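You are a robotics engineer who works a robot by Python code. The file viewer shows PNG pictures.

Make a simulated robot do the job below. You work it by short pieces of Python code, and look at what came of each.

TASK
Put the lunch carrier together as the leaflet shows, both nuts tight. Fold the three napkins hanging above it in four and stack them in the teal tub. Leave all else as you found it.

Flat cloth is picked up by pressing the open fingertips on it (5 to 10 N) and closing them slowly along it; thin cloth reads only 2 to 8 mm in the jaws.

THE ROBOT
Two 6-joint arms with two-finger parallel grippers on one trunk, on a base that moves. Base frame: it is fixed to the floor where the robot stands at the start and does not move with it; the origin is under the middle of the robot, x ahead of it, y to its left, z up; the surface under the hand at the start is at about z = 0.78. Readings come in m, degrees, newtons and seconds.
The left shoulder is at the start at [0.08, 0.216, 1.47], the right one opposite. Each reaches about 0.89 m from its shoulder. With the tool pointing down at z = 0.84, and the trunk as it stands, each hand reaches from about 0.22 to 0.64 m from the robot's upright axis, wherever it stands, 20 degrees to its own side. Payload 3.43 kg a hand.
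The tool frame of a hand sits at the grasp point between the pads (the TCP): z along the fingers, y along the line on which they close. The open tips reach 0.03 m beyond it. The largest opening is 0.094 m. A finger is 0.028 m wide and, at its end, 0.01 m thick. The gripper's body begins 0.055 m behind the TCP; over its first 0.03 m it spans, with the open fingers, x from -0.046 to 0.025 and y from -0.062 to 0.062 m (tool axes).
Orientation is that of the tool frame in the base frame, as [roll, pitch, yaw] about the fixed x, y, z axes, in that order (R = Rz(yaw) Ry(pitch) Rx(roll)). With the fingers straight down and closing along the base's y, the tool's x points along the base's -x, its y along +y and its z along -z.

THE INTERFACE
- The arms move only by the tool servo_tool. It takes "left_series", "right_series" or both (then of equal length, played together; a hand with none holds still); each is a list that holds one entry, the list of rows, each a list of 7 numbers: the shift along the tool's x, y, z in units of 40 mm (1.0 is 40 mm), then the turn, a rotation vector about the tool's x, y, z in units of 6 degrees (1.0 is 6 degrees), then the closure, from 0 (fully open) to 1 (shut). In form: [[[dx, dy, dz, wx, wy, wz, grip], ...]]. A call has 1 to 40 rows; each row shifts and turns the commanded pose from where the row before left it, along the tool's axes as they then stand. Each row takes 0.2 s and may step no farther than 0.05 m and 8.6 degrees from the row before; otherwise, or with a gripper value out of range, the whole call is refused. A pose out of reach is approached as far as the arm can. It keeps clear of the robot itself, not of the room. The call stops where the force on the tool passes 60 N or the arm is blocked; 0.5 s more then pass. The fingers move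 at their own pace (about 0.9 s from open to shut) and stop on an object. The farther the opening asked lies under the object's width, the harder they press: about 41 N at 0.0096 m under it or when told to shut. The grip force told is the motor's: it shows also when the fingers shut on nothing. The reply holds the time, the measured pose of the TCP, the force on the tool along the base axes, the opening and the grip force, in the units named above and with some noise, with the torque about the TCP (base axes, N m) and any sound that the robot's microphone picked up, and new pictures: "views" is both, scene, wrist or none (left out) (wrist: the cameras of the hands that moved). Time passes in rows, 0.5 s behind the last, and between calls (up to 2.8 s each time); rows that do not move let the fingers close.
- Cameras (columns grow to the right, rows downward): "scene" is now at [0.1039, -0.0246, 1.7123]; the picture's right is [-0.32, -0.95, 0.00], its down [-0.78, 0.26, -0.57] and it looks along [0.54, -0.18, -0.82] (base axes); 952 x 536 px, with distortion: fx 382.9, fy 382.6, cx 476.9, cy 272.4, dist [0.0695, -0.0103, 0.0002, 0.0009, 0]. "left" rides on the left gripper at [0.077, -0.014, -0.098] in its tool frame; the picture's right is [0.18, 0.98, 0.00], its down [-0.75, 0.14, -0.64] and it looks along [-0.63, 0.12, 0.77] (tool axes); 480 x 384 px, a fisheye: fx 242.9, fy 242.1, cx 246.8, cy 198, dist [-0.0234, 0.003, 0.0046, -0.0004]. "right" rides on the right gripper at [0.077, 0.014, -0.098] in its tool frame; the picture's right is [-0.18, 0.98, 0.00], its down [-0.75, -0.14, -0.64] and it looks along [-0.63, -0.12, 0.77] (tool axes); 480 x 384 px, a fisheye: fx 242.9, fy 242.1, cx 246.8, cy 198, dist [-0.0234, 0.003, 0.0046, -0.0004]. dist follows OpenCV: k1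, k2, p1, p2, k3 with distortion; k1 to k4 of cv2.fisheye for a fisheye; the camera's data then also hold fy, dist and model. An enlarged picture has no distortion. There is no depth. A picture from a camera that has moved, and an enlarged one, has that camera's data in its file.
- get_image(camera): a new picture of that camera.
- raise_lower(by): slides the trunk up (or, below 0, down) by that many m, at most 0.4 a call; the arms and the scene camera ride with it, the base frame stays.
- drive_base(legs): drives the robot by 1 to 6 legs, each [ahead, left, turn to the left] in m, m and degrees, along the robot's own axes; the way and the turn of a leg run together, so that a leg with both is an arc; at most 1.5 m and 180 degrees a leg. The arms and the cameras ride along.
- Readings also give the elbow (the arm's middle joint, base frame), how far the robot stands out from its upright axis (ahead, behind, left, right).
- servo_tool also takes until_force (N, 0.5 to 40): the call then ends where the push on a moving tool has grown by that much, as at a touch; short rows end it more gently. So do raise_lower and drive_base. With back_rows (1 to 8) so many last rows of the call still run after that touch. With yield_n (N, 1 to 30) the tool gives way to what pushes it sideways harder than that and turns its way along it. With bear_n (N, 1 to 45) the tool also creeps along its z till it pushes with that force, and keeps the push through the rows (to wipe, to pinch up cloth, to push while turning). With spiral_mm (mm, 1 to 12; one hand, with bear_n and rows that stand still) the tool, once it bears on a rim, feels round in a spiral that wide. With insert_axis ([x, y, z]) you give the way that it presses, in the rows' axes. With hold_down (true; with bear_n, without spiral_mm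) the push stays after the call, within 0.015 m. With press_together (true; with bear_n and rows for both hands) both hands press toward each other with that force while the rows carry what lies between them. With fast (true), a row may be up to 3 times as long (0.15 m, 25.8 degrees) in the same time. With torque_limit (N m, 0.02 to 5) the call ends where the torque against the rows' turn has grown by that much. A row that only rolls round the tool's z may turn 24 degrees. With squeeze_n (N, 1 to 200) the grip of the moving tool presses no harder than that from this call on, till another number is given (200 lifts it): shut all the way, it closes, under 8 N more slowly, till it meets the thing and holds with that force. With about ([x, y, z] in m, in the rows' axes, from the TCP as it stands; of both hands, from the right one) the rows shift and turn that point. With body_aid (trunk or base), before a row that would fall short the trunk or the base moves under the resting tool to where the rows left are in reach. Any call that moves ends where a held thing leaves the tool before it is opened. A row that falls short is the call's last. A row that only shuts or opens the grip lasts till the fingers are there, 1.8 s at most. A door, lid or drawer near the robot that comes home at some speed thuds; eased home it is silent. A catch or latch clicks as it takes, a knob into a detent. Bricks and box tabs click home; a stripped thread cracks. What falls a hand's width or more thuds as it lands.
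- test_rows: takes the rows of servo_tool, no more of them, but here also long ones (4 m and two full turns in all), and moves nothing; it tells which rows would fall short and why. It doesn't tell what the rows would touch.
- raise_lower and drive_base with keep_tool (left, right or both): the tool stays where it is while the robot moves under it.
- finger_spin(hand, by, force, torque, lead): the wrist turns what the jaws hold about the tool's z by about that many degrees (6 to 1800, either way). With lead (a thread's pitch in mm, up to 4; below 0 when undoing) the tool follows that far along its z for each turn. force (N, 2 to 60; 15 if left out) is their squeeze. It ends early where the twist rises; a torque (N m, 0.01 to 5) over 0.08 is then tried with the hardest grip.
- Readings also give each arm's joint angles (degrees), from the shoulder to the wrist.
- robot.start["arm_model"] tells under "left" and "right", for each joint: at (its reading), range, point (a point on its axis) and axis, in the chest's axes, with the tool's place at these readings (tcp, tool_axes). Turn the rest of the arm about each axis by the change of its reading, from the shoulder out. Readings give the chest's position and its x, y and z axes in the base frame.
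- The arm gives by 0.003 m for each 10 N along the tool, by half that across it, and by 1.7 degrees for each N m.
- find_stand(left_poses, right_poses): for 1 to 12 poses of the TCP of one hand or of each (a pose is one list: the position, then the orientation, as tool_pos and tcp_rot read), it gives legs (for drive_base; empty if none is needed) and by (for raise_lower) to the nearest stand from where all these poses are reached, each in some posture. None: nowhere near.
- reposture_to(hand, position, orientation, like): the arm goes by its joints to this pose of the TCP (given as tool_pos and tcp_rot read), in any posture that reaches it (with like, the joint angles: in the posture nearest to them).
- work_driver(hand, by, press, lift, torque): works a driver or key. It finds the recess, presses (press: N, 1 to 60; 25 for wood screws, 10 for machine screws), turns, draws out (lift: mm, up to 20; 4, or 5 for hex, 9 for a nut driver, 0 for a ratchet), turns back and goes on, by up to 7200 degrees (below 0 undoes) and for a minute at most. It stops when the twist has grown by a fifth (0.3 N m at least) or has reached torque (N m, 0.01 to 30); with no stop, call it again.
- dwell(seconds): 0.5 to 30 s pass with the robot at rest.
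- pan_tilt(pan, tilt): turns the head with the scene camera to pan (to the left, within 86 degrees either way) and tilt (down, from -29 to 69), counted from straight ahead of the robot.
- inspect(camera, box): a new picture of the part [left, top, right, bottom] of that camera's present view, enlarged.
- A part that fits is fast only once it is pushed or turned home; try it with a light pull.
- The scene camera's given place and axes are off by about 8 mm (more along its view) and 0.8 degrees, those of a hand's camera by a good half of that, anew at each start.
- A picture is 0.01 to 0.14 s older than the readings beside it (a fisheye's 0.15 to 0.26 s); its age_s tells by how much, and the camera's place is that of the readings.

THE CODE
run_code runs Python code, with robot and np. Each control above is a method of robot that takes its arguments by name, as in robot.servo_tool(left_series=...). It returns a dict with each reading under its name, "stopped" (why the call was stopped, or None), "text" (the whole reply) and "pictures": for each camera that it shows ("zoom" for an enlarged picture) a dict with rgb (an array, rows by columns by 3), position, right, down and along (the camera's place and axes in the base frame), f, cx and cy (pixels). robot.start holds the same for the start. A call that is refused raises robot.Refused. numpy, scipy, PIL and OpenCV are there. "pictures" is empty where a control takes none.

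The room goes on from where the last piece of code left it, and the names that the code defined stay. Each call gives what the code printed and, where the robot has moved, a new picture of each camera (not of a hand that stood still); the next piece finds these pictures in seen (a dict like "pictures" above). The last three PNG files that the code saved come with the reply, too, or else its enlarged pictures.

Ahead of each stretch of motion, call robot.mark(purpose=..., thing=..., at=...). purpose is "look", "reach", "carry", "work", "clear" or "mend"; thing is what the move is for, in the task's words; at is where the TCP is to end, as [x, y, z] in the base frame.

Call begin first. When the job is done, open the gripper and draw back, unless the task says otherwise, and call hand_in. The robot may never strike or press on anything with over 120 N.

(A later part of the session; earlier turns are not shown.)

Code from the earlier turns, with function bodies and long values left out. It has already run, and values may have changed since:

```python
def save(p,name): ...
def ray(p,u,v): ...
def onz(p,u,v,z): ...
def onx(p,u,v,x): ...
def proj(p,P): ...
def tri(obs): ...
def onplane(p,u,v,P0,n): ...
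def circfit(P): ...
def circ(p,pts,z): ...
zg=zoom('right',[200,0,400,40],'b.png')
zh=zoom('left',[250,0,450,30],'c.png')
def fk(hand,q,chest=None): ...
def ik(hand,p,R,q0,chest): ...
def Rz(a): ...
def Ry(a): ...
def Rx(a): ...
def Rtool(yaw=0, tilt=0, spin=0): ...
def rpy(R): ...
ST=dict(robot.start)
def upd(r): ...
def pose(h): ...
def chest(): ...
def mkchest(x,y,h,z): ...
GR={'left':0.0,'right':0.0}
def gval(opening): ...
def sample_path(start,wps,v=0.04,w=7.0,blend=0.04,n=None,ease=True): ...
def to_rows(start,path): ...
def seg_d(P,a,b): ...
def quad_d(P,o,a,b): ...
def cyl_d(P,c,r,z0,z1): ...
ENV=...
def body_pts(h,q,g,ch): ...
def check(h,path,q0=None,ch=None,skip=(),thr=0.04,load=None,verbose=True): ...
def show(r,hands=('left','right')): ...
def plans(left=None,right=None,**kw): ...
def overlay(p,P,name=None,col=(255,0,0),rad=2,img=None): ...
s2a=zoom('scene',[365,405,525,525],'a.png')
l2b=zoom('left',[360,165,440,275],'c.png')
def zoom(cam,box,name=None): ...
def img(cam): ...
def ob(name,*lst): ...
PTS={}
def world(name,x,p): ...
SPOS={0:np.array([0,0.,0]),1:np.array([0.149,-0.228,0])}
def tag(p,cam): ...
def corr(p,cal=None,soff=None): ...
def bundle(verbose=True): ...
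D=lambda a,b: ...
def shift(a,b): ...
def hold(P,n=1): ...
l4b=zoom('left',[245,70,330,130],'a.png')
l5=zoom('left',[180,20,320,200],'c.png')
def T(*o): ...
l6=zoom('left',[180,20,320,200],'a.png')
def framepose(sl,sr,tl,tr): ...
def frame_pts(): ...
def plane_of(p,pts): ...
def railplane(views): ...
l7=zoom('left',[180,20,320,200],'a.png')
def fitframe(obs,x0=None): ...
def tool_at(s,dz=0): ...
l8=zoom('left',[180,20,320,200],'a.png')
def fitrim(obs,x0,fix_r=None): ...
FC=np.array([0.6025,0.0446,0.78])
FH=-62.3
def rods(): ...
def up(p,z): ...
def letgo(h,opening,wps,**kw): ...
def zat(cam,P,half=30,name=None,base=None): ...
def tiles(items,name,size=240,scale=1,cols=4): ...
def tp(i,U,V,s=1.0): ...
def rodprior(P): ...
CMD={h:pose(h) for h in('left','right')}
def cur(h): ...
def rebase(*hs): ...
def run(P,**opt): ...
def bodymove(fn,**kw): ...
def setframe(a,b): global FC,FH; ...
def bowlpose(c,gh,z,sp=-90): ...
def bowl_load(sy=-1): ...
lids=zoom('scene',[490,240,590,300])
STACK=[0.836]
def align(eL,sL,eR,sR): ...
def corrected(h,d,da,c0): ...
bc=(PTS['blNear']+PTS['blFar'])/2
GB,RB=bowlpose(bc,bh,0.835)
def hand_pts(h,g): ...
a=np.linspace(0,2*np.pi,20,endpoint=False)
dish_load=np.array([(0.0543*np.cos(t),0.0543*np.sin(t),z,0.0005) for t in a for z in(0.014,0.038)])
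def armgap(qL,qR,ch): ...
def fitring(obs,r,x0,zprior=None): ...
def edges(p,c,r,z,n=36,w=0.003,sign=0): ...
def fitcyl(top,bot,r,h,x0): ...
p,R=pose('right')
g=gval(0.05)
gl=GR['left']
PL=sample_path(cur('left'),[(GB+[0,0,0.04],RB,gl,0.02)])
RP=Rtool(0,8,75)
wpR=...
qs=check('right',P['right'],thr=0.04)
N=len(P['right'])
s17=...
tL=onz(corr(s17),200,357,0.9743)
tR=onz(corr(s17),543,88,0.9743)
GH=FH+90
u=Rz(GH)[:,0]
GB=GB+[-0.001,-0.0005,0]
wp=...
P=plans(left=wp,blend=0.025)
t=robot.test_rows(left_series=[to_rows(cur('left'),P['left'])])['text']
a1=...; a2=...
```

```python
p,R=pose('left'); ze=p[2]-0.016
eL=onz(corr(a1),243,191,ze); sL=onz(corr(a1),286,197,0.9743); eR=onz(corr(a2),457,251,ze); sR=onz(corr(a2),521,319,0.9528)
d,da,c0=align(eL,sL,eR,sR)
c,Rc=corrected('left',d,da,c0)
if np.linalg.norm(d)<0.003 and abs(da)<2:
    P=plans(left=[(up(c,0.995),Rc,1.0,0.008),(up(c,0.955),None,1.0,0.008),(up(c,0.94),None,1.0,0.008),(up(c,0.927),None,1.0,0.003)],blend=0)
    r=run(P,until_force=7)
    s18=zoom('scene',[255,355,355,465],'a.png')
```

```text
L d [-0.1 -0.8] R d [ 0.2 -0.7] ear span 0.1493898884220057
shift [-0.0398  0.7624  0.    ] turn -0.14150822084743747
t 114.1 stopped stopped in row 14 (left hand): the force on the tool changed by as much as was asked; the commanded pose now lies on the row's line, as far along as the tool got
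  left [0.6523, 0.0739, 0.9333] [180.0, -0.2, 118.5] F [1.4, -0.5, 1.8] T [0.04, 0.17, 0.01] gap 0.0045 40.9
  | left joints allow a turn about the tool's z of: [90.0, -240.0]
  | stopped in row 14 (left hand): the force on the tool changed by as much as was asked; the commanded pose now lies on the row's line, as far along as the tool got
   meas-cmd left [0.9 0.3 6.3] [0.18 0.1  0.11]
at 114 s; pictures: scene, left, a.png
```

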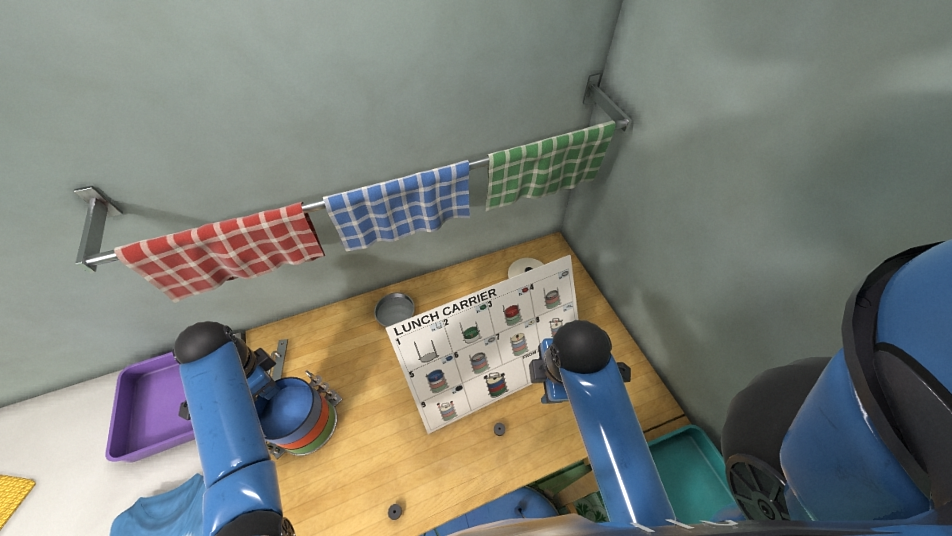

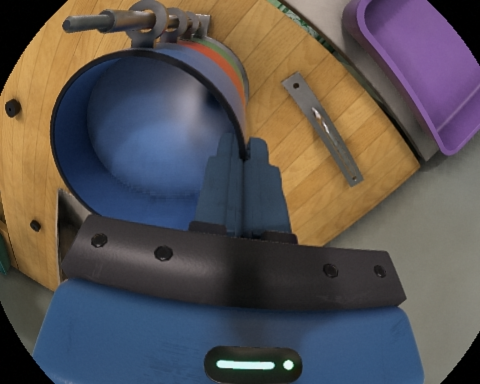

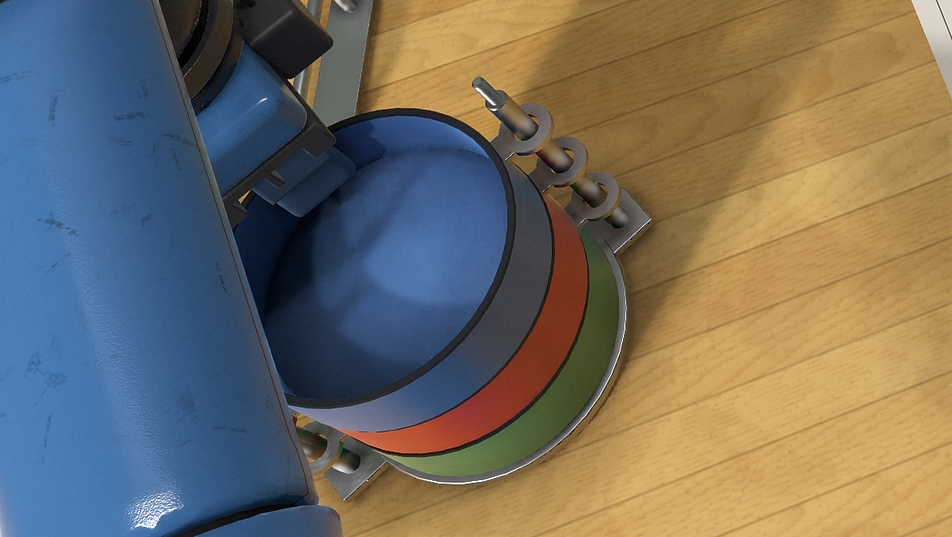

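```python
STACK[0]=0.927
print('edge',[onz(corr(s2a),u_,v_,0.779) for u_,v_ in[(412,534),(950,290)]])
ob('knobtop',(l6,307,303,1),(l5,330,276,1),(l7,394,174,1),(l8,361,280,1)); sd=bundle(False); print('knob top',PTS['knobtop'],sd['knobtop'])
lid=fitrim([(l4b,[(381,305),(270,373),(180,357),(200,160),(120,166),(330,222),(64,245)]),(l7,[(347,177),(428,203),(380,164),(400,214)]),(lids,[(192,300),(350,158),(240,198),(480,193)]),(l6,[(366,341),(330,372),(300,279)])],[0.811,-0.597,0.789,0.06])
print('knob',circ(corr(lids),[(342,272),(378,240),(414,260),(352,251)],PTS['knobtop'][2]))
rc_=zoom('right',[350,20,480,200],'a.png')
ENV['lid']=lambda P:cyl_d(P,lid[:2],0.06,0.78,0.79)
for bx in(0.15,0.19,0.21,0.23):
  for tz in (1.36,1.40,1.44,1.48):
    print(bx,tz,end=' '); check('right',[(up(lid,0.823),Rtool(0,0,80),0.7)],q0=[15,45,0,25,0,-70,-90],ch=mkchest(bx,-0.231,-0.0,tz),thr=0.05,skip=('lid','table'))
```

```text
edge [array([ 0.3155, -0.1793,  0.779 ]), array([ 0.3239, -0.4118,  0.779 ])]
knob top [ 0.8117 -0.6025  0.8062] [0.0009 0.0028 0.0019]
rim [ 0.811  -0.5993  0.788   0.0611] res [-0.  -0.6  0.7  1.1 -0.4 -1.  -0.7 -0.5 -0.4  1.1  2.  -0.4  0.2  0.5
 -1.   0.4 -0.9  0.4]
knob (array([ 0.8127, -0.5993]), np.float64(0.012243240701287137), np.float64(0.00038759385029032284))
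0.15 1.36 right n 1 ikerr 1.5mm 0.4deg @0 jump 13 qend [15, 55, 0, 12, 0, -67, -95] {'leaflet': (-0.006, 'fore', 0), 'napkins': (0.038, 'fore', 0)}
0.15 1.4 right n 1 ikerr 13.3mm 3.2deg @0 jump 13 qend [15, 52, 0, 12, 0, -61, -95] {'leaflet': (-0.002, 'fore', 0), 'napkins': (0.036, 'fore', 0)}
0.15 1.44 right n 1 ikerr 27.6mm 6.1deg @0 jump 15 qend [15, 49, 0, 12, 0, -55, -95] {'leaflet': (0.001, 'fore', 0), 'napkins': (0.037, 'fore', 0)}
0.15 1.48 right n 1 ikerr 44.6mm 8.9deg @0 jump 21 qend [15, 46, 0, 12, 0, -49, -95] {'leaflet': (0.003, 'fore', 0), 'napkins': (0.039, 'fore', 0)}
0.19 1.36 right n 1 ikerr 0.0mm 0.0deg @0 jump 22 qend [16, 37, 0, 47, 0, -85, -96] {'leaflet': (-0.042, 'fore', 0), 'prop': (0.039, 'elbow', 0)}
0.19 1.4 right n 1 ikerr 0.0mm 0.0deg @0 jump 7 qend [16, 42, 0, 32, 0, -73, -96] {'leaflet': (-0.02, 'fore', 0), 'napkins': (0.042, 'fore', 0)}
0.19 1.44 right n 1 ikerr 8.0mm 1.8deg @0 jump 13 qend [16, 48, 0, 12, 0, -58, -96] {'leaflet': (0.009, 'fore', 0), 'napkins': (0.03, 'fore', 0)}
0.19 1.48 right n 1 ikerr 24.2mm 5.0deg @0 jump 18 qend [16, 44, 0, 12, 0, -52, -96] {'leaflet': (0.011, 'fore', 0), 'napkins': (0.031, 'fore', 0)}
0.21 1.36 right n 1 ikerr 0.0mm 0.0deg @0 jump 30 qend [16, 33, 0, 55, 0, -88, -96] {'leaflet': (-0.038, 'fore', 0), 'prop': (0.027, 'elbow', 0)}
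0.21 1.4 right n 1 ikerr 0.0mm 0.0deg @0 jump 19 qend [16, 35, 0, 44, 0, -79, -96] {'leaflet': (-0.034, 'fore', 0), 'napkins': (0.047, 'fore', 0)}
0.21 1.44 right n 1 ikerr 0.0mm 0.0deg @0 jump 6 qend [16, 43, 0, 22, 0, -64, -96] {'leaflet': (0.002, 'fore', 0), 'napkins': (0.033, 'fore', 0)}
0.21 1.48 right n 1 ikerr 14.5mm 3.1deg @0 jump 17 qend [16, 44, 0, 12, 0, -53, -96] {'leaflet': (0.016, 'fore', 0), 'napkins': (0.027, 'fore', 0)}
0.23 1.36 right n 1 ikerr 0.0mm 0.0deg @0 jump 37 qend [17, 29, 0, 62, 0, -91, -97] {'leaflet': (-0.037, 'fore', 0), 'prop': (0.018, 'elbow', 0)}
0.23 1.4 right n 1 ikerr 0.0mm 0.0deg @0 jump 28 qend [17, 30, 0, 53, 0, -83, -97] {'leaflet': (-0.042, 'fore', 0), 'prop': (0.046, 'elbow', 0)}
0.23 1.44 right n 1 ikerr 0.0mm 0.0deg @0 jump 13 qend [17, 34, 0, 38, 0, -72, -97] {'leaflet': (-0.017, 'fore', 0), 'napkins': (0.041, 'fore', 0)}
0.23 1.48 right n 1 ikerr 5.1mm 1.1deg @0 jump 15 qend [17, 43, 0, 12, 0, -55, -97] {'leaflet': (0.02, 'fore', 0), 'napkins': (0.023, 'fore', 0)}
at 114 s; pictures: a.png
```

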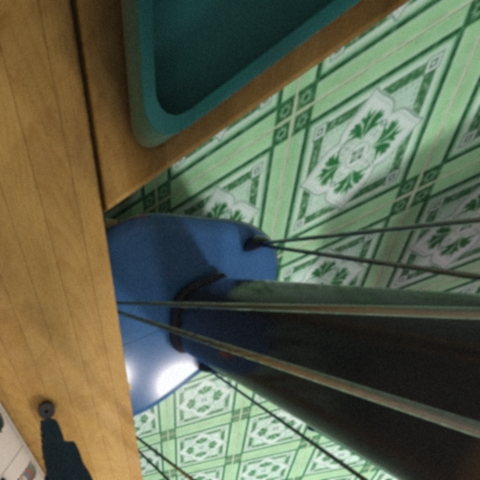

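```python
q=corr(rc_); print(q['position'])
for pts in ([(260,281),(360,285),(470,292)],[(230,375),(330,427),(420,473)]):
    for u_,v_ in pts:
        o,d=ray(q,u_,v_); d2=d[:2]/np.linalg.norm(d[:2]); c0=np.array([0.149,-0.231]); s=(c0-o[:2])@d2; W=o+d*s/np.linalg.norm(d[:2]); print(np.round(W-np.r_[c0,0],3),end=' ')
    print()
print('column foot',[np.round(onz(q,u_,v_,0.3)-[0.149,-0.231,0],3) for u_,v_ in[(222,274),(195,282),(175,300),(172,335),(185,352)]])
print('base outline',[np.round(onz(q,u_,v_,0.22)[:2]-[0.149,-0.231],3) for u_,v_ in[(108,228),(150,213),(200,216),(245,222),(268,245),(275,275),(135,413),(170,395),(197,372)]])
print('stool',[np.round(onz(q,u_,v_,0.76)[:2],3) for u_,v_ in[(107,210),(250,105),(400,5)]],'table edge',[np.round(onz(q,u_,v_,0.779)[:2],3) for u_,v_ in[(107,240),(125,360),(140,470)]])
print(ST['stands out'])
```

```text
[ 0.3949 -0.5233  1.1224]
[-0.066 -0.122  0.591] [-0.067 -0.124  0.747] [-0.067 -0.124  0.836] 
[-0.011 -0.01   0.657] [-0.014 -0.013  0.844] [-0.016 -0.015  0.928] 
column foot [array([-0.156, -0.082,  0.3  ]), array([-0.1  , -0.092,  0.3  ]), array([-0.057, -0.071,  0.3  ]), array([-0.051,  0.015,  0.3  ]), array([-0.085,  0.08 ,  0.3  ])]
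base outline [array([ 0.066, -0.285]), array([-0.03 , -0.266]), array([-0.136, -0.208]), array([-0.23, -0.15]), array([-0.286, -0.078]), array([-0.315, -0.001]), array([0.046, 0.289]), array([-0.075,  0.259]), array([-0.155,  0.203])]
stool [array([ 0.322, -0.534]), array([ 0.212, -0.54 ]), array([ 0.135, -0.541])] table edge [array([ 0.328, -0.513]), array([ 0.324, -0.387]), array([ 0.32 , -0.177])]
[0.56, 0.39, 0.39, 0.38]
at 114 s; pictures: none, as the robot has not moved
```

```python
def cordplane(p,a,b,off):
    q=corr(p); o,d1=ray(q,*a); _,d2=ray(q,*b); n=np.cross(d1,d2); return o-np.array(off),n/np.linalg.norm(n)
b1=[0.149,-0.231,0]; b0=[0,0,0]
planes={'R_rightcam':cordplane(rc_,(118,303),(480,310),b1),'L_rightcam':cordplane(rc_,(118,311),(480,437),b1),
 'R_leftcam_a':cordplane(l2b,(355,246),(480,216),b1),'R_leftcam_b':cordplane(l2b,(368,277),(480,259),b1),
 'R_zg_a':cordplane(zg,(178,200),(228,0),b0),'R_zg_b':cordplane(zg,(180,200),(263,0),b0),'L_zg_a':cordplane(zg,(368,222),(480,107),b0),'L_zg_b':cordplane(zg,(368,222),(480,122),b0),
 'L_zh_a':cordplane(zh,(86,208),(170,0),b0),'L_zh_b':cordplane(zh,(90,208),(235,0),b0)}
def atz(a,b,z):
    (o1,n1),(o2,n2)=planes[a],planes[b]; return np.round(np.linalg.solve([n1,n2,[0,0,1]],[n1@o1,n2@o2,z]),3)
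for a_,b_ in[('R_rightcam','R_leftcam_a'),('R_rightcam','R_leftcam_b'),('L_rightcam','L_zh_a'),('L_rightcam','L_zh_b')]:
    print(a_,b_,[atz(a_,b_,z) for z in(0.33,0.68,0.76,1.1)])
for bx in(0.23,0.25,0.27,0.29):
  for tz in (1.47,1.49,1.505):
    print(bx,tz,end=' '); check('right',[(up(lid,0.826),Rtool(0,0,80),0.7)],q0=[15,45,0,25,0,-70,-90],ch=mkchest(bx,-0.231,-0.0,tz),thr=0.05,skip=('lid','table'))
```

```text
Traceback (most recent call last):
  File "code70", line 7, in <module>
    'R_zg_a':cordplane(zg,(178,200),(228,0),b0),'R_zg_b':cordplane(zg,(180,200),(263,0),b0),'L_zg_a':cordplane(zg,(368,222),(480,107),b0),'L_zg_b':cordplane(zg,(368,222),(480,122),b0),
             ~~~~~~~~~^^^^^^^^^^^^^^^^^^^^^^^^^
  File "code70", line 3, in cordplane
    q=corr(p); o,d1=ray(q,*a); _,d2=ray(q,*b); n=np.cross(d1,d2); return o-np.array(off),n/np.linalg.norm(n)
  File "code22", line 8, in corr
    c=(cal or CAL)[p['cam']]; M=np.array([p['right'],p['down'],p['along']],float).T
                   ~^^^^^^^
KeyError: 'cam'
at 114 s; pictures: none, as the robot has not moved
```

```python
zg.update(cam='right',stand=0); zh.update(cam='left',stand=0)
planes={'R_rightcam':cordplane(rc_,(118,303),(480,310),b1),'L_rightcam':cordplane(rc_,(118,311),(480,437),b1),
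 'R_leftcam_a':cordplane(l2b,(355,246),(480,216),b1),'R_leftcam_b':cordplane(l2b,(368,277),(480,259),b1),
 'L_zh_a':cordplane(zh,(86,208),(170,0),b0),'L_zh_b':cordplane(zh,(90,208),(235,0),b0)}
def atz(a,b,z):
    (o1,n1),(o2,n2)=planes[a],planes[b]; return np.round(np.linalg.solve([n1,n2,[0,0,1]],[n1@o1,n2@o2,z]),3)
for a_,b_ in[('R_rightcam','R_leftcam_a'),('R_rightcam','R_leftcam_b'),('L_rightcam','L_zh_a'),('L_rightcam','L_zh_b')]:
    print(a_,b_,[atz(a_,b_,z) for z in(0.33,0.68,0.76,1.1)])
for bx in(0.23,0.25,0.27,0.29):
  for tz in (1.47,1.49,1.505):
    print(bx,tz,end=' '); check('right',[(up(lid,0.826),Rtool(0,0,80),0.7)],q0=[15,45,0,25,0,-70,-90],ch=mkchest(bx,-0.231,-0.0,tz),thr=0.05,skip=('lid','table'))
```

```text
R_rightcam R_leftcam_a [array([ 0.145, -0.163,  0.33 ]), array([ 0.063, -0.158,  0.68 ]), array([ 0.044, -0.157,  0.76 ]), array([-0.036, -0.153,  1.1  ])]
R_rightcam R_leftcam_b [array([ 0.145, -0.163,  0.33 ]), array([ 0.042, -0.148,  0.68 ]), array([ 0.019, -0.145,  0.76 ]), array([-0.081, -0.131,  1.1  ])]
L_rightcam L_zh_a [array([-0.276,  0.187,  0.33 ]), array([-0.21 ,  0.113,  0.68 ]), array([-0.195,  0.096,  0.76 ]), array([-0.131,  0.024,  1.1  ])]
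L_rightcam L_zh_b [array([-0.909,  0.717,  0.33 ]), array([-0.852,  0.649,  0.68 ]), array([-0.839,  0.634,  0.76 ]), array([-0.783,  0.569,  1.1  ])]
0.23 1.47 right n 1 ikerr 0.0mm 0.0deg @0 jump 11 qend [17, 43, 0, 16, 0, -59, -97] {'leaflet': (0.018, 'fore', 0), 'napkins': (0.023, 'fore', 0)}
0.23 1.49 right n 1 ikerr 8.1mm 1.7deg @0 jump 17 qend [17, 43, 0, 12, 0, -53, -97] {'leaflet': (0.023, 'fore', 0), 'napkins': (0.021, 'fore', 0)}
0.23 1.505 right n 1 ikerr 14.8mm 3.0deg @0 jump 19 qend [17, 41, 0, 12, 0, -51, -97] {'leaflet': (0.023, 'fore', 0), 'napkins': (0.022, 'fore', 0)}
0.25 1.47 right n 1 ikerr 0.0mm 0.0deg @0 jump 13 qend [18, 32, 0, 36, 0, -68, -98] {'leaflet': (-0.004, 'fore', 0), 'napkins': (0.035, 'fore', 0)}
0.25 1.49 right n 1 ikerr 0.0mm 0.0deg @0 jump 12 qend [18, 38, 0, 20, 0, -58, -98] {'leaflet': (0.018, 'fore', 0), 'napkins': (0.022, 'fore', 0)}
0.25 1.505 right n 1 ikerr 5.6mm 1.2deg @0 jump 18 qend [18, 41, 0, 12, 0, -52, -98] {'leaflet': (0.028, 'fore', 0), 'napkins': (0.017, 'fore', 0)}
0.27 1.47 right n 1 ikerr 0.0mm 0.0deg @0 jump 21 qend [18, 26, 0, 46, 0, -72, -98] {'leaflet': (-0.014, 'fore', 0), 'napkins': (0.038, 'fore', 0)}
0.27 1.49 right n 1 ikerr 0.0mm 0.0deg @0 jump 16 qend [18, 29, 0, 37, 0, -66, -98] {'leaflet': (0.001, 'fore', 0), 'napkins': (0.032, 'fore', 0)}
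0.27 1.505 right n 1 ikerr 0.0mm 0.0deg @0 jump 12 qend [18, 33, 0, 27, 0, -60, -98] {'leaflet': (0.016, 'fore', 0), 'napkins': (0.024, 'fore', 0)}
0.29 1.47 right n 1 ikerr 0.0mm 0.0deg @0 jump 28 qend [19, 22, 0, 53, 0, -75, -99] {'leaflet': (-0.021, 'fore', 0), 'napkins': (0.041, 'fore', 0)}
0.29 1.49 right n 1 ikerr 0.0mm 0.0deg @0 jump 21 qend [19, 24, 0, 46, 0, -70, -99] {'leaflet': (-0.008, 'fore', 0), 'napkins': (0.036, 'fore', 0)}
0.29 1.505 right n 1 ikerr 0.0mm 0.0deg @0 jump 19 qend [19, 26, 0, 39, 0, -65, -99] {'leaflet': (0.003, 'fore', 0), 'napkins': (0.031, 'fore', 0)}
at 114 s; pictures: none, as the robot has not moved
```

```python
for h in('left','right'): print(h,(fk(h,ST[h+'_joint angles'],chest())[0]-pose(h)[0])*1000)
D1=np.array([0.820,-0.2037,0.817]); RD1=Rtool(0,0,-20); g=gval(0.026)
robot.mark(purpose='clear',thing='blue bowl',at=[0.65,0.07,1.0])
r=run({'left':[(*CMD['left'],g)]}); rebase()
p,R=pose('left'); pr,Rr=pose('right')
P=plans(left=[(up(p,0.985),R,g,0.03),(up(p+[-0.01,-0.01,0],1.025),R,g),((0.615,-0.075,1.025),RD1,gval(0.066))],right=[(pr+[-0.035,0,0],Rr,gval(0.045))],blend=0.02)
qs={h:check(h,P[h],thr=0.04) for h in P}
for dx,dz in((0.04,0),(0.08,0),(0.08,-0.04),(0.08,-0.085)):
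    ch=chest(); ch2=(ch[0]+[dx,0,dz],ch[1])
    for h in P: e=P[h][-1]; check(h,[(e[0]+[dx,0,dz],e[1],e[2])],q0=qs[h][-1],ch=ch2,thr=0.05)
e=P['left'][-1]; path=sample_path((e[0]+[dx,0,dz],e[1],e[2]),[((0.725,-0.095,0.875),RD1,None),((0.78,-0.15,0.855),RD1,None),(up(D1,0.848),RD1,None,0.025),(D1,RD1,None)],blend=0.02)
check('left',path,q0=qs['left'][-1],ch=ch2,thr=0.05);
```

```text
left [-0.719   0.4631 -0.0994]
right [-0.4587  0.0583 -0.0488]
t 114.9 stopped None
  left [0.6523, 0.0738, 0.9329] [180.0, -0.2, 118.5] F [0.6, -0.9, 0.6] T [0.04, 0.2, 0.03] gap 0.0265 0.0
  | left joints allow a turn about the tool's z of: [90.0, -240.0]
   meas-cmd left [ 0.  -0.1 -0.4] [0. 0. 0.]
left n 10 ikerr 0.0mm 0.0deg @8 jump 10 qend [-9, 8, 0, 106, 0, -114, -11] {'rods': (0.019, 'hand', 7), 'stack': (-0.01, 'hand', 0)}
right n 10 ikerr 0.0mm 0.0deg @8 jump 1 qend [2, -32, 0, 141, 1, -101, -77] {}
left n 1 ikerr 0.0mm 0.0deg @0 jump 0 qend [-9, 8, 0, 106, 0, -114, -11] {'rods': (0.029, 'hand', 0)}
right n 1 ikerr 0.0mm 0.0deg @0 jump 0 qend [2, -32, 0, 141, 1, -101, -77] {}
left n 1 ikerr 0.0mm 0.0deg @0 jump 0 qend [-9, 8, 0, 106, 0, -114, -11] {'rail': (0.035, 'fore', 0), 'napkins': (0.025, 'hand', 0)}
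right n 1 ikerr 0.0mm 0.0deg @0 jump 0 qend [2, -32, 0, 141, 1, -101, -77] {}
left n 1 ikerr 0.0mm 0.0deg @0 jump 0 qend [-9, 8, 0, 106, 0, -114, -11] {'napkins': (0.031, 'fore', 0)}
right n 1 ikerr 0.0mm 0.0deg @0 jump 0 qend [2, -32, 0, 141, 1, -101, -77] {}
left n 1 ikerr 0.0mm 0.0deg @0 jump 0 qend [-9, 8, 0, 106, 0, -114, -11] {'napkins': (0.031, 'fore', 0), 'rods': (0.049, 'hand', 0)}
right n 1 ikerr 0.0mm 0.0deg @0 jump 0 qend [2, -32, 0, 141, 1, -101, -77] {}
left n 9 ikerr 0.0mm 0.0deg @7 jump 9 qend [-20, 37, 0, 39, 0, -76, 0] {'table': (0.007, 'hand', 8), 'leaflet': (0.012, 'fore', 8), 'napkins': (0.015, 'fore', 3), 'dish1': (-0.007, 'hand', 8), 'rods': (0.036, 'hand', 1)}
at 115 s; pictures: scene, left
```

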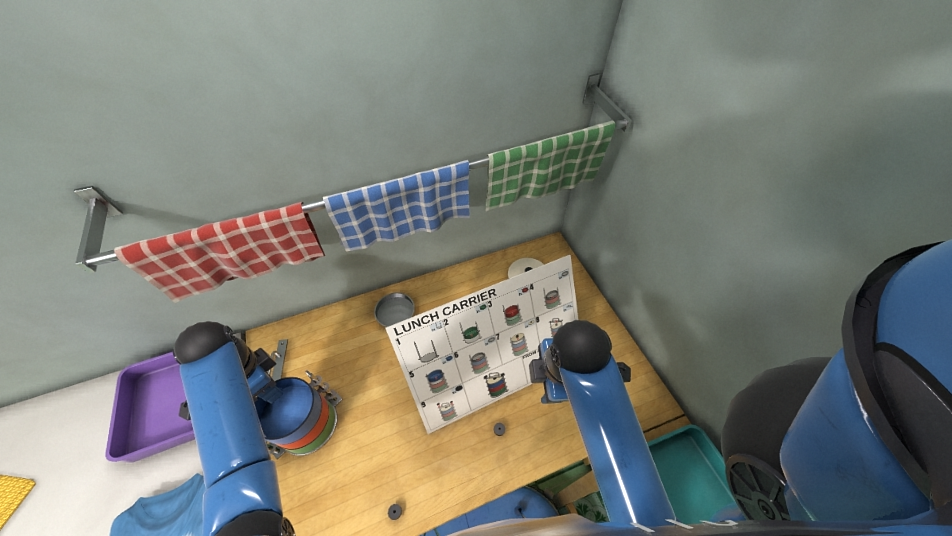

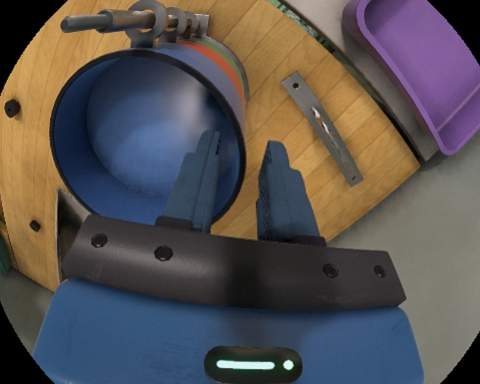

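```python
robot.mark(purpose='reach',thing='steel dish',at=D1.tolist())
P=plans(left=[(up(p,0.985),R,g,0.03),(up(p+[-0.01,-0.01,0],1.026),R,g),((0.608,-0.08,1.02),RD1,gval(0.066))],right=[(pr+[-0.035,0,0],Rr,gval(0.045))],blend=0.02)
r=run(P)
r=bodymove(robot.drive_base,legs=[[0.08,0,0]])
STAND=2; SPOS[2]=np.array([*ST['robot x, y, heading'][:2],0])
r=bodymove(robot.raise_lower,by=-0.068)
P=plans(left=[((0.722,-0.095,0.872),RD1,None),((0.78,-0.15,0.853),RD1,None),(up(D1,0.848),RD1,None,0.025)],blend=0.02)
check('left',P['left']+[(D1,RD1,GR['left'])],thr=0.05)
print(robot.test_rows(left_series=[to_rows(cur('left'),P['left']+[(D1,RD1,GR['left'])])])['text'])
```

```text
t 117.6 stopped None
  left [0.6072, -0.0791, 1.0202] [-179.8, 0.4, 159.9] F [0.6, -0.6, 0.1] T [0.19, 0.12, 0.12] gap 0.0659 0.1
  right [0.4089, -0.4503, 1.028] [-172.5, 2.3, -104.9] F [1.4, -1.1, -0.3] T [0.18, 0.26, -0.06] gap 0.0468 0.1
  | left joints allow a turn about the tool's z of: [160.0, -180.0]
  | right joints allow a turn about the tool's z of: [240.0, -90.0]
   meas-cmd left [-0.8  0.9  0.2] [-0.33 -0.31 -0.1 ]
   meas-cmd right [ 0.6  0.4 -0.4] [-0. -0.  0.]
t 121.6 stopped stopped in leg 1: the robot was blocked (the scanner: something stands in the base's way); the commanded pose is now the measured one
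  left [0.6761, -0.0792, 1.0203] [-179.8, 0.4, 159.8] F [1.0, -2.0, 1.5] T [0.31, 0.18, 0.2] gap 0.0659 0.1
  right [0.4779, -0.4506, 1.028] [-172.5, 2.3, -104.9] F [0.3, -1.5, 0.0] T [0.09, 0.21, 0.04] gap 0.0468 0.0
  | stops so far: 1
  | stopped in leg 1: the robot was blocked (the scanner: something stands in the base's way); the commanded pose is now the measured one
  chest [0.2182, -0.2312, 1.4899] [0.2177, -0.2314, -0.1] [array([-0.8,  1.1,  0.2]), array([ 0.7,  0.3, -0.4])]
t 123.0 stopped None
  left [0.6767, -0.0793, 0.9527] [-179.8, 0.4, 159.8] F [1.2, -1.1, 0.5] T [0.3, 0.15, 0.17] gap 0.0659 0.0
  right [0.4781, -0.4505, 0.9604] [-172.5, 2.3, -104.9] F [0.6, -1.0, 1.6] T [0.05, 0.15, 0.0] gap 0.0468 0.2
  | stops so far: 1
  chest [0.2184, -0.2312, 1.4219] [0.2177, -0.2314, -0.1] [array([-0.4,  1. ,  0.6]), array([0.8, 0.4, 0. ])]
left n 10 ikerr 0.0mm 0.0deg @9 jump 25 qend [-20, 48, 0, 14, 0, -61, 0] {'table': (0.007, 'hand', 9), 'leaflet': (0.023, 'fore', 7), 'napkins': (0.017, 'fore', 4), 'dish1': (-0.007, 'hand', 9), 'rods': (0.037, 'hand', 2)}
every row is in reach
at 123 s; pictures: scene, right, left
```

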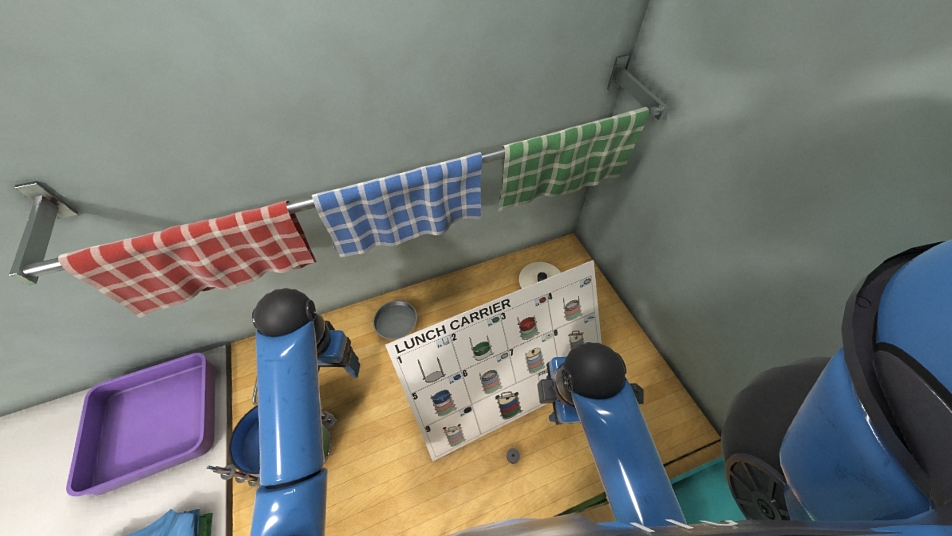

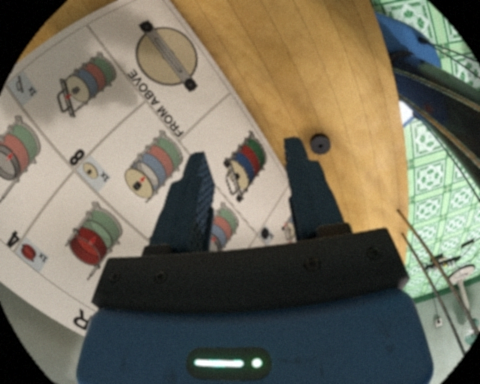

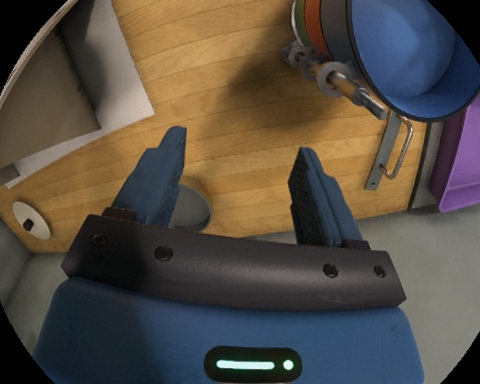

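```python
bs=img('scene'); s19=zoom('scene',[355,290,440,350],'a.png'); s20=zoom('scene',[505,245,605,305],'b.png')
r=run(hold(P,2)); print(ST['left_joint angles'],ST['chest position'])
l19=zoom('left',[160,55,330,215],'c.png')
```

```text
t 125.4 stopped None
  left [0.8196, -0.2034, 0.8496] [-179.8, 0.4, 159.8] F [0.0, -0.8, 1.0] T [0.13, 0.09, 0.1] gap 0.0659 0.0
  | left joints allow a turn about the tool's z of: [170.0, -170.0]
  | stops so far: 1
   meas-cmd left [-0.4  0.3  1.6] [-0.33 -0.31 -0.2 ]
[-19.7, 37.5, 0.0, 40.4, 0.2, -77.6, -0.5] [0.218, -0.231, 1.4219]
at 125 s; pictures: scene, left, a.png, b.png, c.png
```

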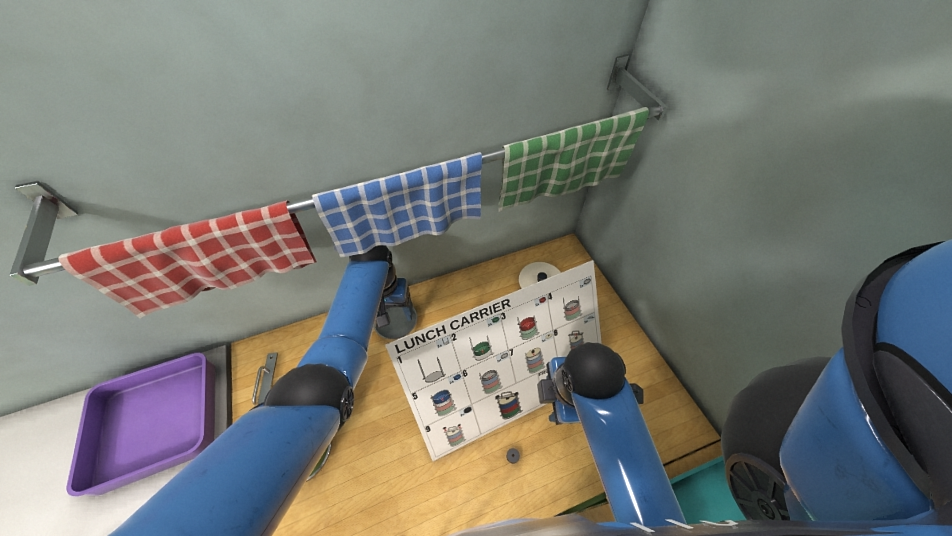

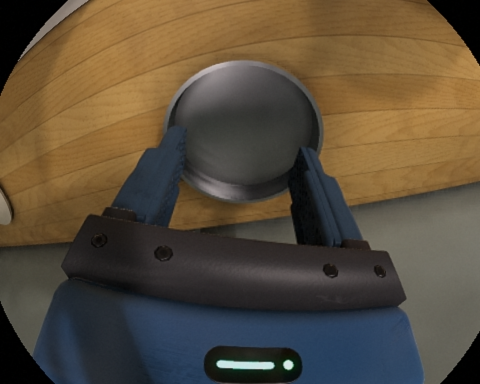

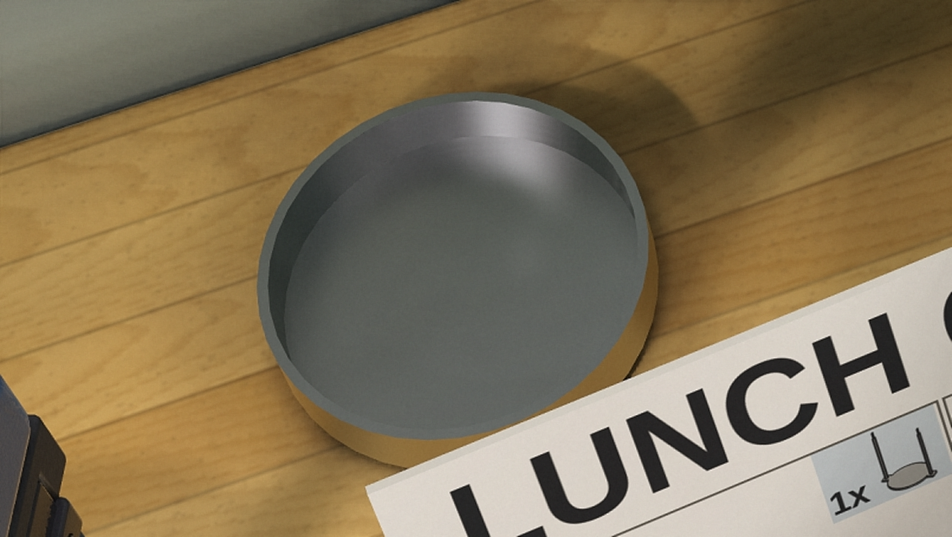

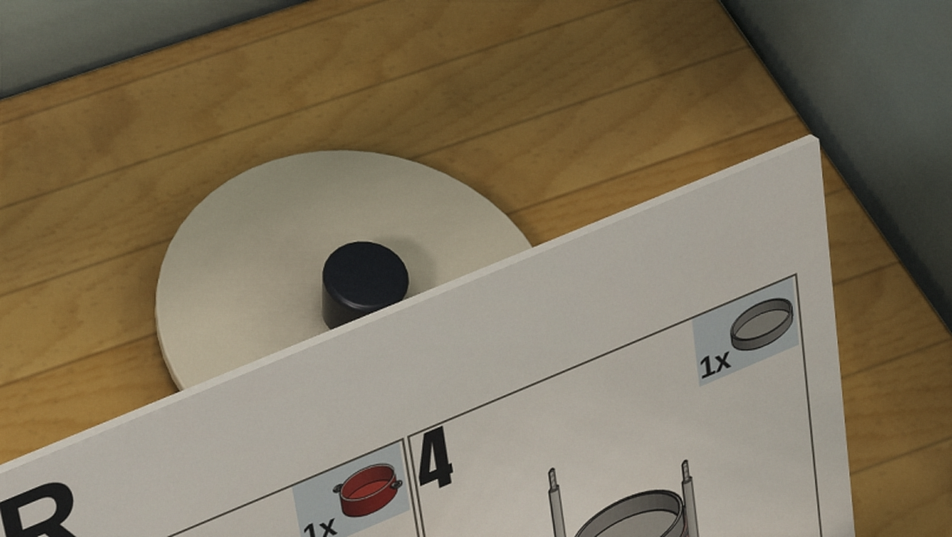

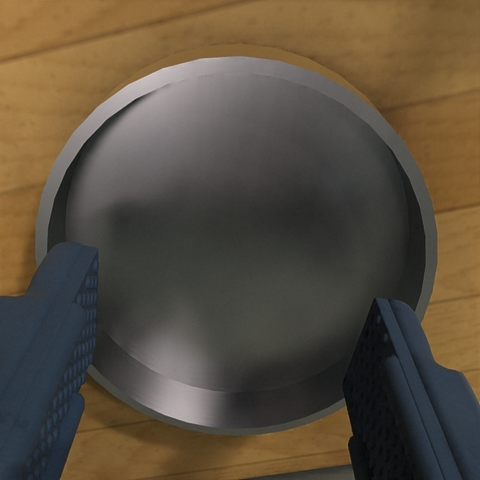

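```python
x=fitrim([(l19,[(35,235),(235,56),(438,245),(230,435),(100,106),(375,108),(130,408),(330,411)]),(s19,[(257,285),(475,92),(649,230),(430,439),(330,143),(595,128),(310,404)])],[0.82,-0.2037,0.803,0.0543])
print('leafTL',proj(corr(s19),PTS['leafTL']),'leafTR',proj(corr(s20),PTS['leafTR']))
ob('knobtop',(s20,365,274,1.5)); ob('leafTL',(s19,367,488,2)); ob('leafTR',(s20,814,139,3)); sd=bundle(); print(PTS['knobtop'],sd['knobtop'],circ(corr(s20),[(322,274),(362,241),(409,280),(368,308)],PTS['knobtop'][2]))
rebase('left'); D1=up(x,0.8175)
if np.linalg.norm(D1[:2]-[0.82,-0.2037])<0.006:
    P=plans(left=[(up(D1,0.84),RD1,None,0.012),(D1,RD1,None,0.012)],blend=0.003); P['left']+=[(D1,RD1,0.0)]
    r=run(P); print(ST['left_joint angles'],ST['chest position'])
```

```text
rim [ 0.8179 -0.2029  0.804   0.0543] res [-0.3  0.4  0.4 -0.3 -0.2  0.7  0.3 -1.2 -0.3  0.1 -0.1 -1.   0.5  0.7
  0.2]
leafTL [[367.867  487.1867]] leafTR [[819.2566 136.701 ]]
scene [-3.2  2.3 14.3] [0.08 0.09 1.06] sd [1.7 1.4 1.1] [0.08 0.09 0.07]
left [2.9 3.2 1.7] [-0.04  0.33 -0.03] sd [0.4 0.4 0.9] [0.06 0.08 0.09]
right [ 0.2 -0.3 -3.2] [-0.02 -0.09 -0.33] sd [1.2 1.  1.2] [0.17 0.24 0.14]
stands {0: (array([0.3, 0.6]), np.float64(-0.0))}
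rms 0.56308588780133 [('footR2', 'left', 182, [0.1, -2.0]), ('nut2', 'right', 1791, [-0.1, -2.2])]
[ 0.8115 -0.599   0.8081] [0.0008 0.0013 0.0015] (array([ 0.8117, -0.5989]), np.float64(0.012444376067962854), np.float64(0.00047126003354659024))
t 131.2 stopped None
  left [0.8179, -0.2027, 0.8173] [-179.8, -0.3, 159.8] F [-1.0, -2.2, 0.6] T [0.28, 0.03, 0.0] gap 0.0829 0.1
  | left joints allow a turn about the tool's z of: [170.0, -170.0]
  | stops so far: 1
   meas-cmd left [ 0.   0.2 -0.2] [-0.08  0.35 -0.2 ]
[-19.7, 44.6, 0.0, 20.5, 0.2, -65.3, -0.5] [0.2183, -0.2313, 1.4219]
at 131 s; pictures: scene, left
```

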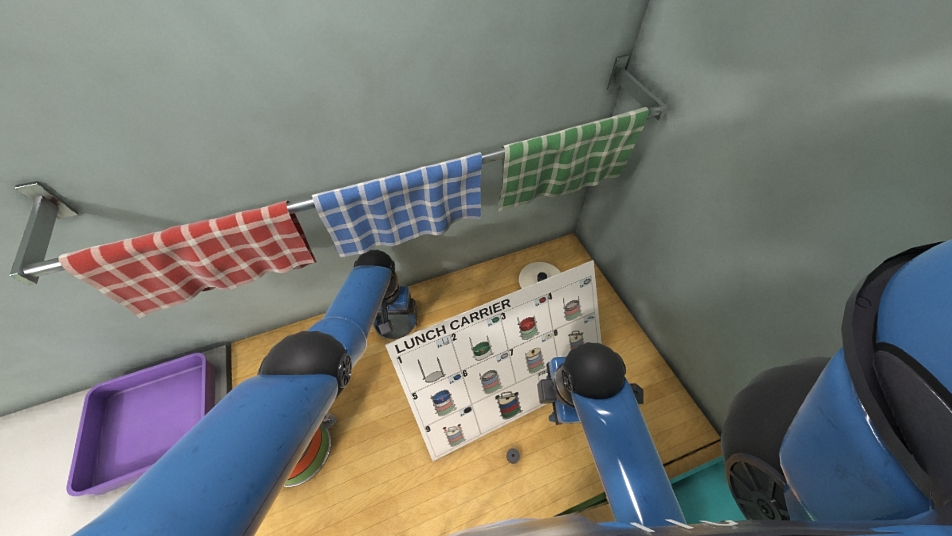

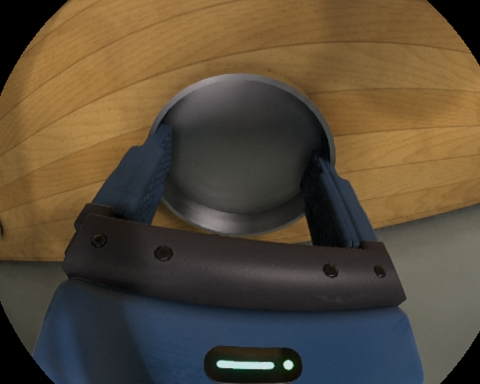

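```python
del ENV['dish1']
robot.mark(purpose='carry',thing='steel dish',at=up(FC,0.93).tolist())
P1=plans(left=[(D1+[-0.004,0.003,0.025],RD1,0.0,0.02),((0.77,-0.135,0.853),RD1,0.0,0.03),((0.698,-0.088,0.885),RD1,0.0,0.03)],blend=0.015)
qs=check('left',P1['left'],load=dish_load,thr=0.04)
ch=chest(); ch2=(ch[0]+[0,0,0.068],ch[1]); e=P1['left'][-1]
wp2=[((0.69,-0.08,1.03),Rtool(0,4,-20),0.0,0.03),((0.612,0.028,1.035),Rtool(0,7,-20),0.0,0.03),(up(FC,1.0),RD1,0.0,0.02),(up(FC,0.975),RD1,0.0,0.02)]
check('left',sample_path((e[0]+[0,0,0.068],e[1],0),wp2,blend=0.012),q0=qs[-1],ch=ch2,load=dish_load,thr=0.04);
```

```text
left n 8 ikerr 0.0mm 0.0deg @0 jump 12 qend [-10, 8, 0, 92, 0, -101, -10] {'table': (0.009, 'load', 0), 'leaflet': (0.021, 'fore', 1), 'napkins': (0.019, 'fore', 4), 'rods': (0.034, 'load', 7)}
left n 12 ikerr 0.0mm 0.0deg @7 jump 6 qend [11, -7, 0, 113, 0, -106, -31] {'napkins': (0.032, 'fore', 0), 'rods': (0.009, 'load', 8), 'stack': (0.009, 'load', 11)}
at 131 s; pictures: none, as the robot has not moved
```

```python
r=run(P1)
r=bodymove(robot.raise_lower,by=0.068)
wp2[0]=((0.692,-0.082,1.033),Rtool(0,4,-20),0.0,0.03); wp2[1]=((0.612,0.028,1.038),Rtool(0,7,-20),0.0,0.03)
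P=plans(left=wp2,blend=0.012); check('left',P['left'],load=dish_load,thr=0.04)
r=run(hold(P,2))
l21=zoom('left',[130,30,355,245],'a.png')
```

```text
t 135.3 stopped None
  left [0.6977, -0.0878, 0.8852] [-179.8, -0.2, 159.8] F [-0.3, -0.5, 0.9] T [0.15, -0.02, 0.13] gap 0.0832 0.0
  | left joints allow a turn about the tool's z of: [160.0, -180.0]
  | stops so far: 1
   meas-cmd left [-0.3  0.2  0.2] [-0.12  0.26 -0.2 ]
t 136.7 stopped None
  left [0.6976, -0.0882, 0.9522] [-179.8, -0.3, 159.8] F [-0.6, -2.2, 0.3] T [0.31, -0.04, 0.11] gap 0.0832 0.1
  right [0.4777, -0.4503, 1.0274] [-172.6, 2.3, -104.9] F [0.4, 0.0, 0.3] T [-0.02, 0.17, -0.09] gap 0.0468 0.0
  | stops so far: 1
  chest [0.2182, -0.2312, 1.4897] [0.2177, -0.2314, -0.1] [array([-0.4, -0.2, -0.6]), array([ 0.4,  0.6, -0.8])]
left n 12 ikerr 0.0mm 0.0deg @7 jump 6 qend [11, -7, 0, 113, 0, -106, -31] {'napkins': (0.032, 'fore', 0), 'rods': (0.01, 'load', 8), 'stack': (0.009, 'load', 11)}
t 139.7 stopped None
  left [0.6003, 0.0457, 0.9753] [-179.9, -0.2, 160.0] F [-0.4, -1.4, -0.6] T [0.22, -0.07, 0.06] gap 0.0832 0.0
  | left joints allow a turn about the tool's z of: [140.0, -200.0]
  | stops so far: 1
   meas-cmd left [-0.3  0.3  0.3] [-0.03  0.22  0.  ]
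at 140 s; pictures: scene, right, left, a.png
```

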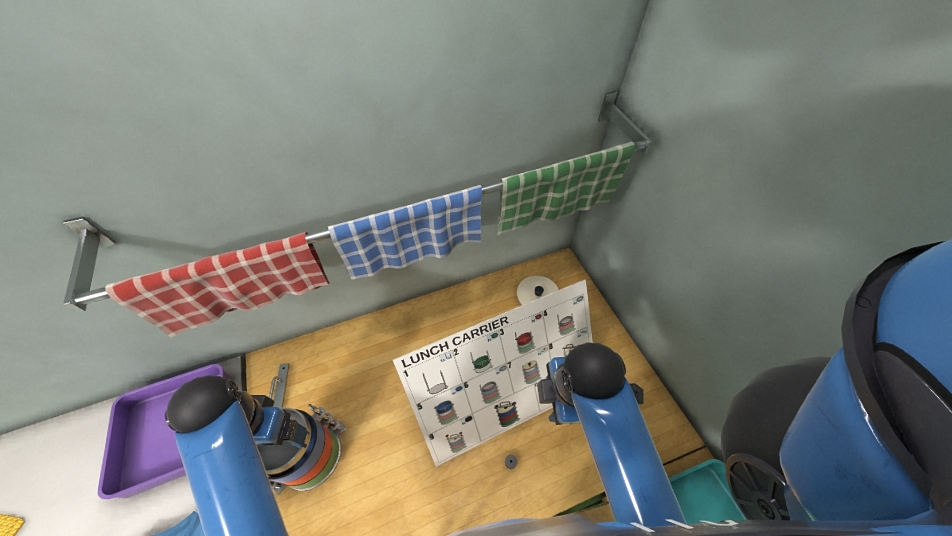

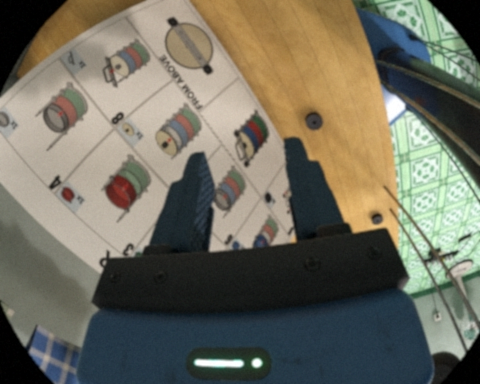

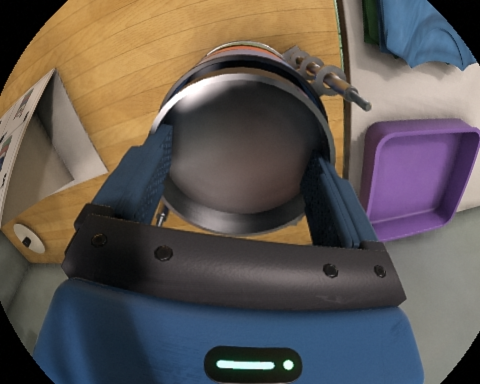

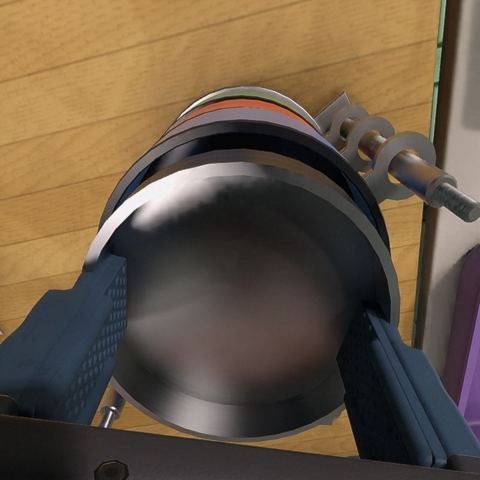

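```python
p,R=pose('left')
dc=circ(corr(l21),[(85,258),(240,161),(150,186),(335,190),(400,300),(240,442),(150,414),(320,424)],p[2]-0.0135); bcn=circ(corr(l21),[(99,225),(240,119),(160,145),(330,151),(388,240),(120,181)],0.9265)
print(dc,bcn,p,onz(corr(l21),474,215,0.9743),rods()[0])
d=np.r_[bcn[0]-dc[0],0]; print(d)
if np.linalg.norm(d)<0.004:
    c=CMD['left'][0]+d
    P=plans(left=[(up(c,0.969),None,0.0,0.004),(up(c,0.955),None,0.0,0.005),(up(c,0.935),None,0.0,0.008),(up(c,0.922),None,0.0,0.003)],blend=0)
    r=run(P,until_force=6)
```

```text
(array([0.6   , 0.0452]), np.float64(0.05412673468549055), np.float64(0.0008202606817084152)) (array([0.6008, 0.0452]), np.float64(0.060166450771193335), np.float64(0.0005390595585858388)) [0.6003 0.0457 0.9753] [0.5654 0.1106 0.9743] [0.5653 0.1104 0.78  ]
[ 0.0008 -0.0001  0.    ]
t 145.0 stopped stopped in row 12 (left hand): the force on the tool changed by as much as was asked; the commanded pose now lies on the row's line, as far along as the tool got
  left [0.6009, 0.0453, 0.929] [180.0, -0.1, 160.0] F [-1.5, -0.8, 2.1] T [0.13, -0.07, 0.18] gap 0.0832 0.1
  | left joints allow a turn about the tool's z of: [140.0, -200.0]
  | stops so far: 1
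  | stopped in row 12 (left hand): the force on the tool changed by as much as was asked; the commanded pose now lies on the row's line, as far along as the tool got
   meas-cmd left [-0.5 -0.   7. ] [ 0.03  0.09 -0.  ]
at 145 s; pictures: scene, left
```

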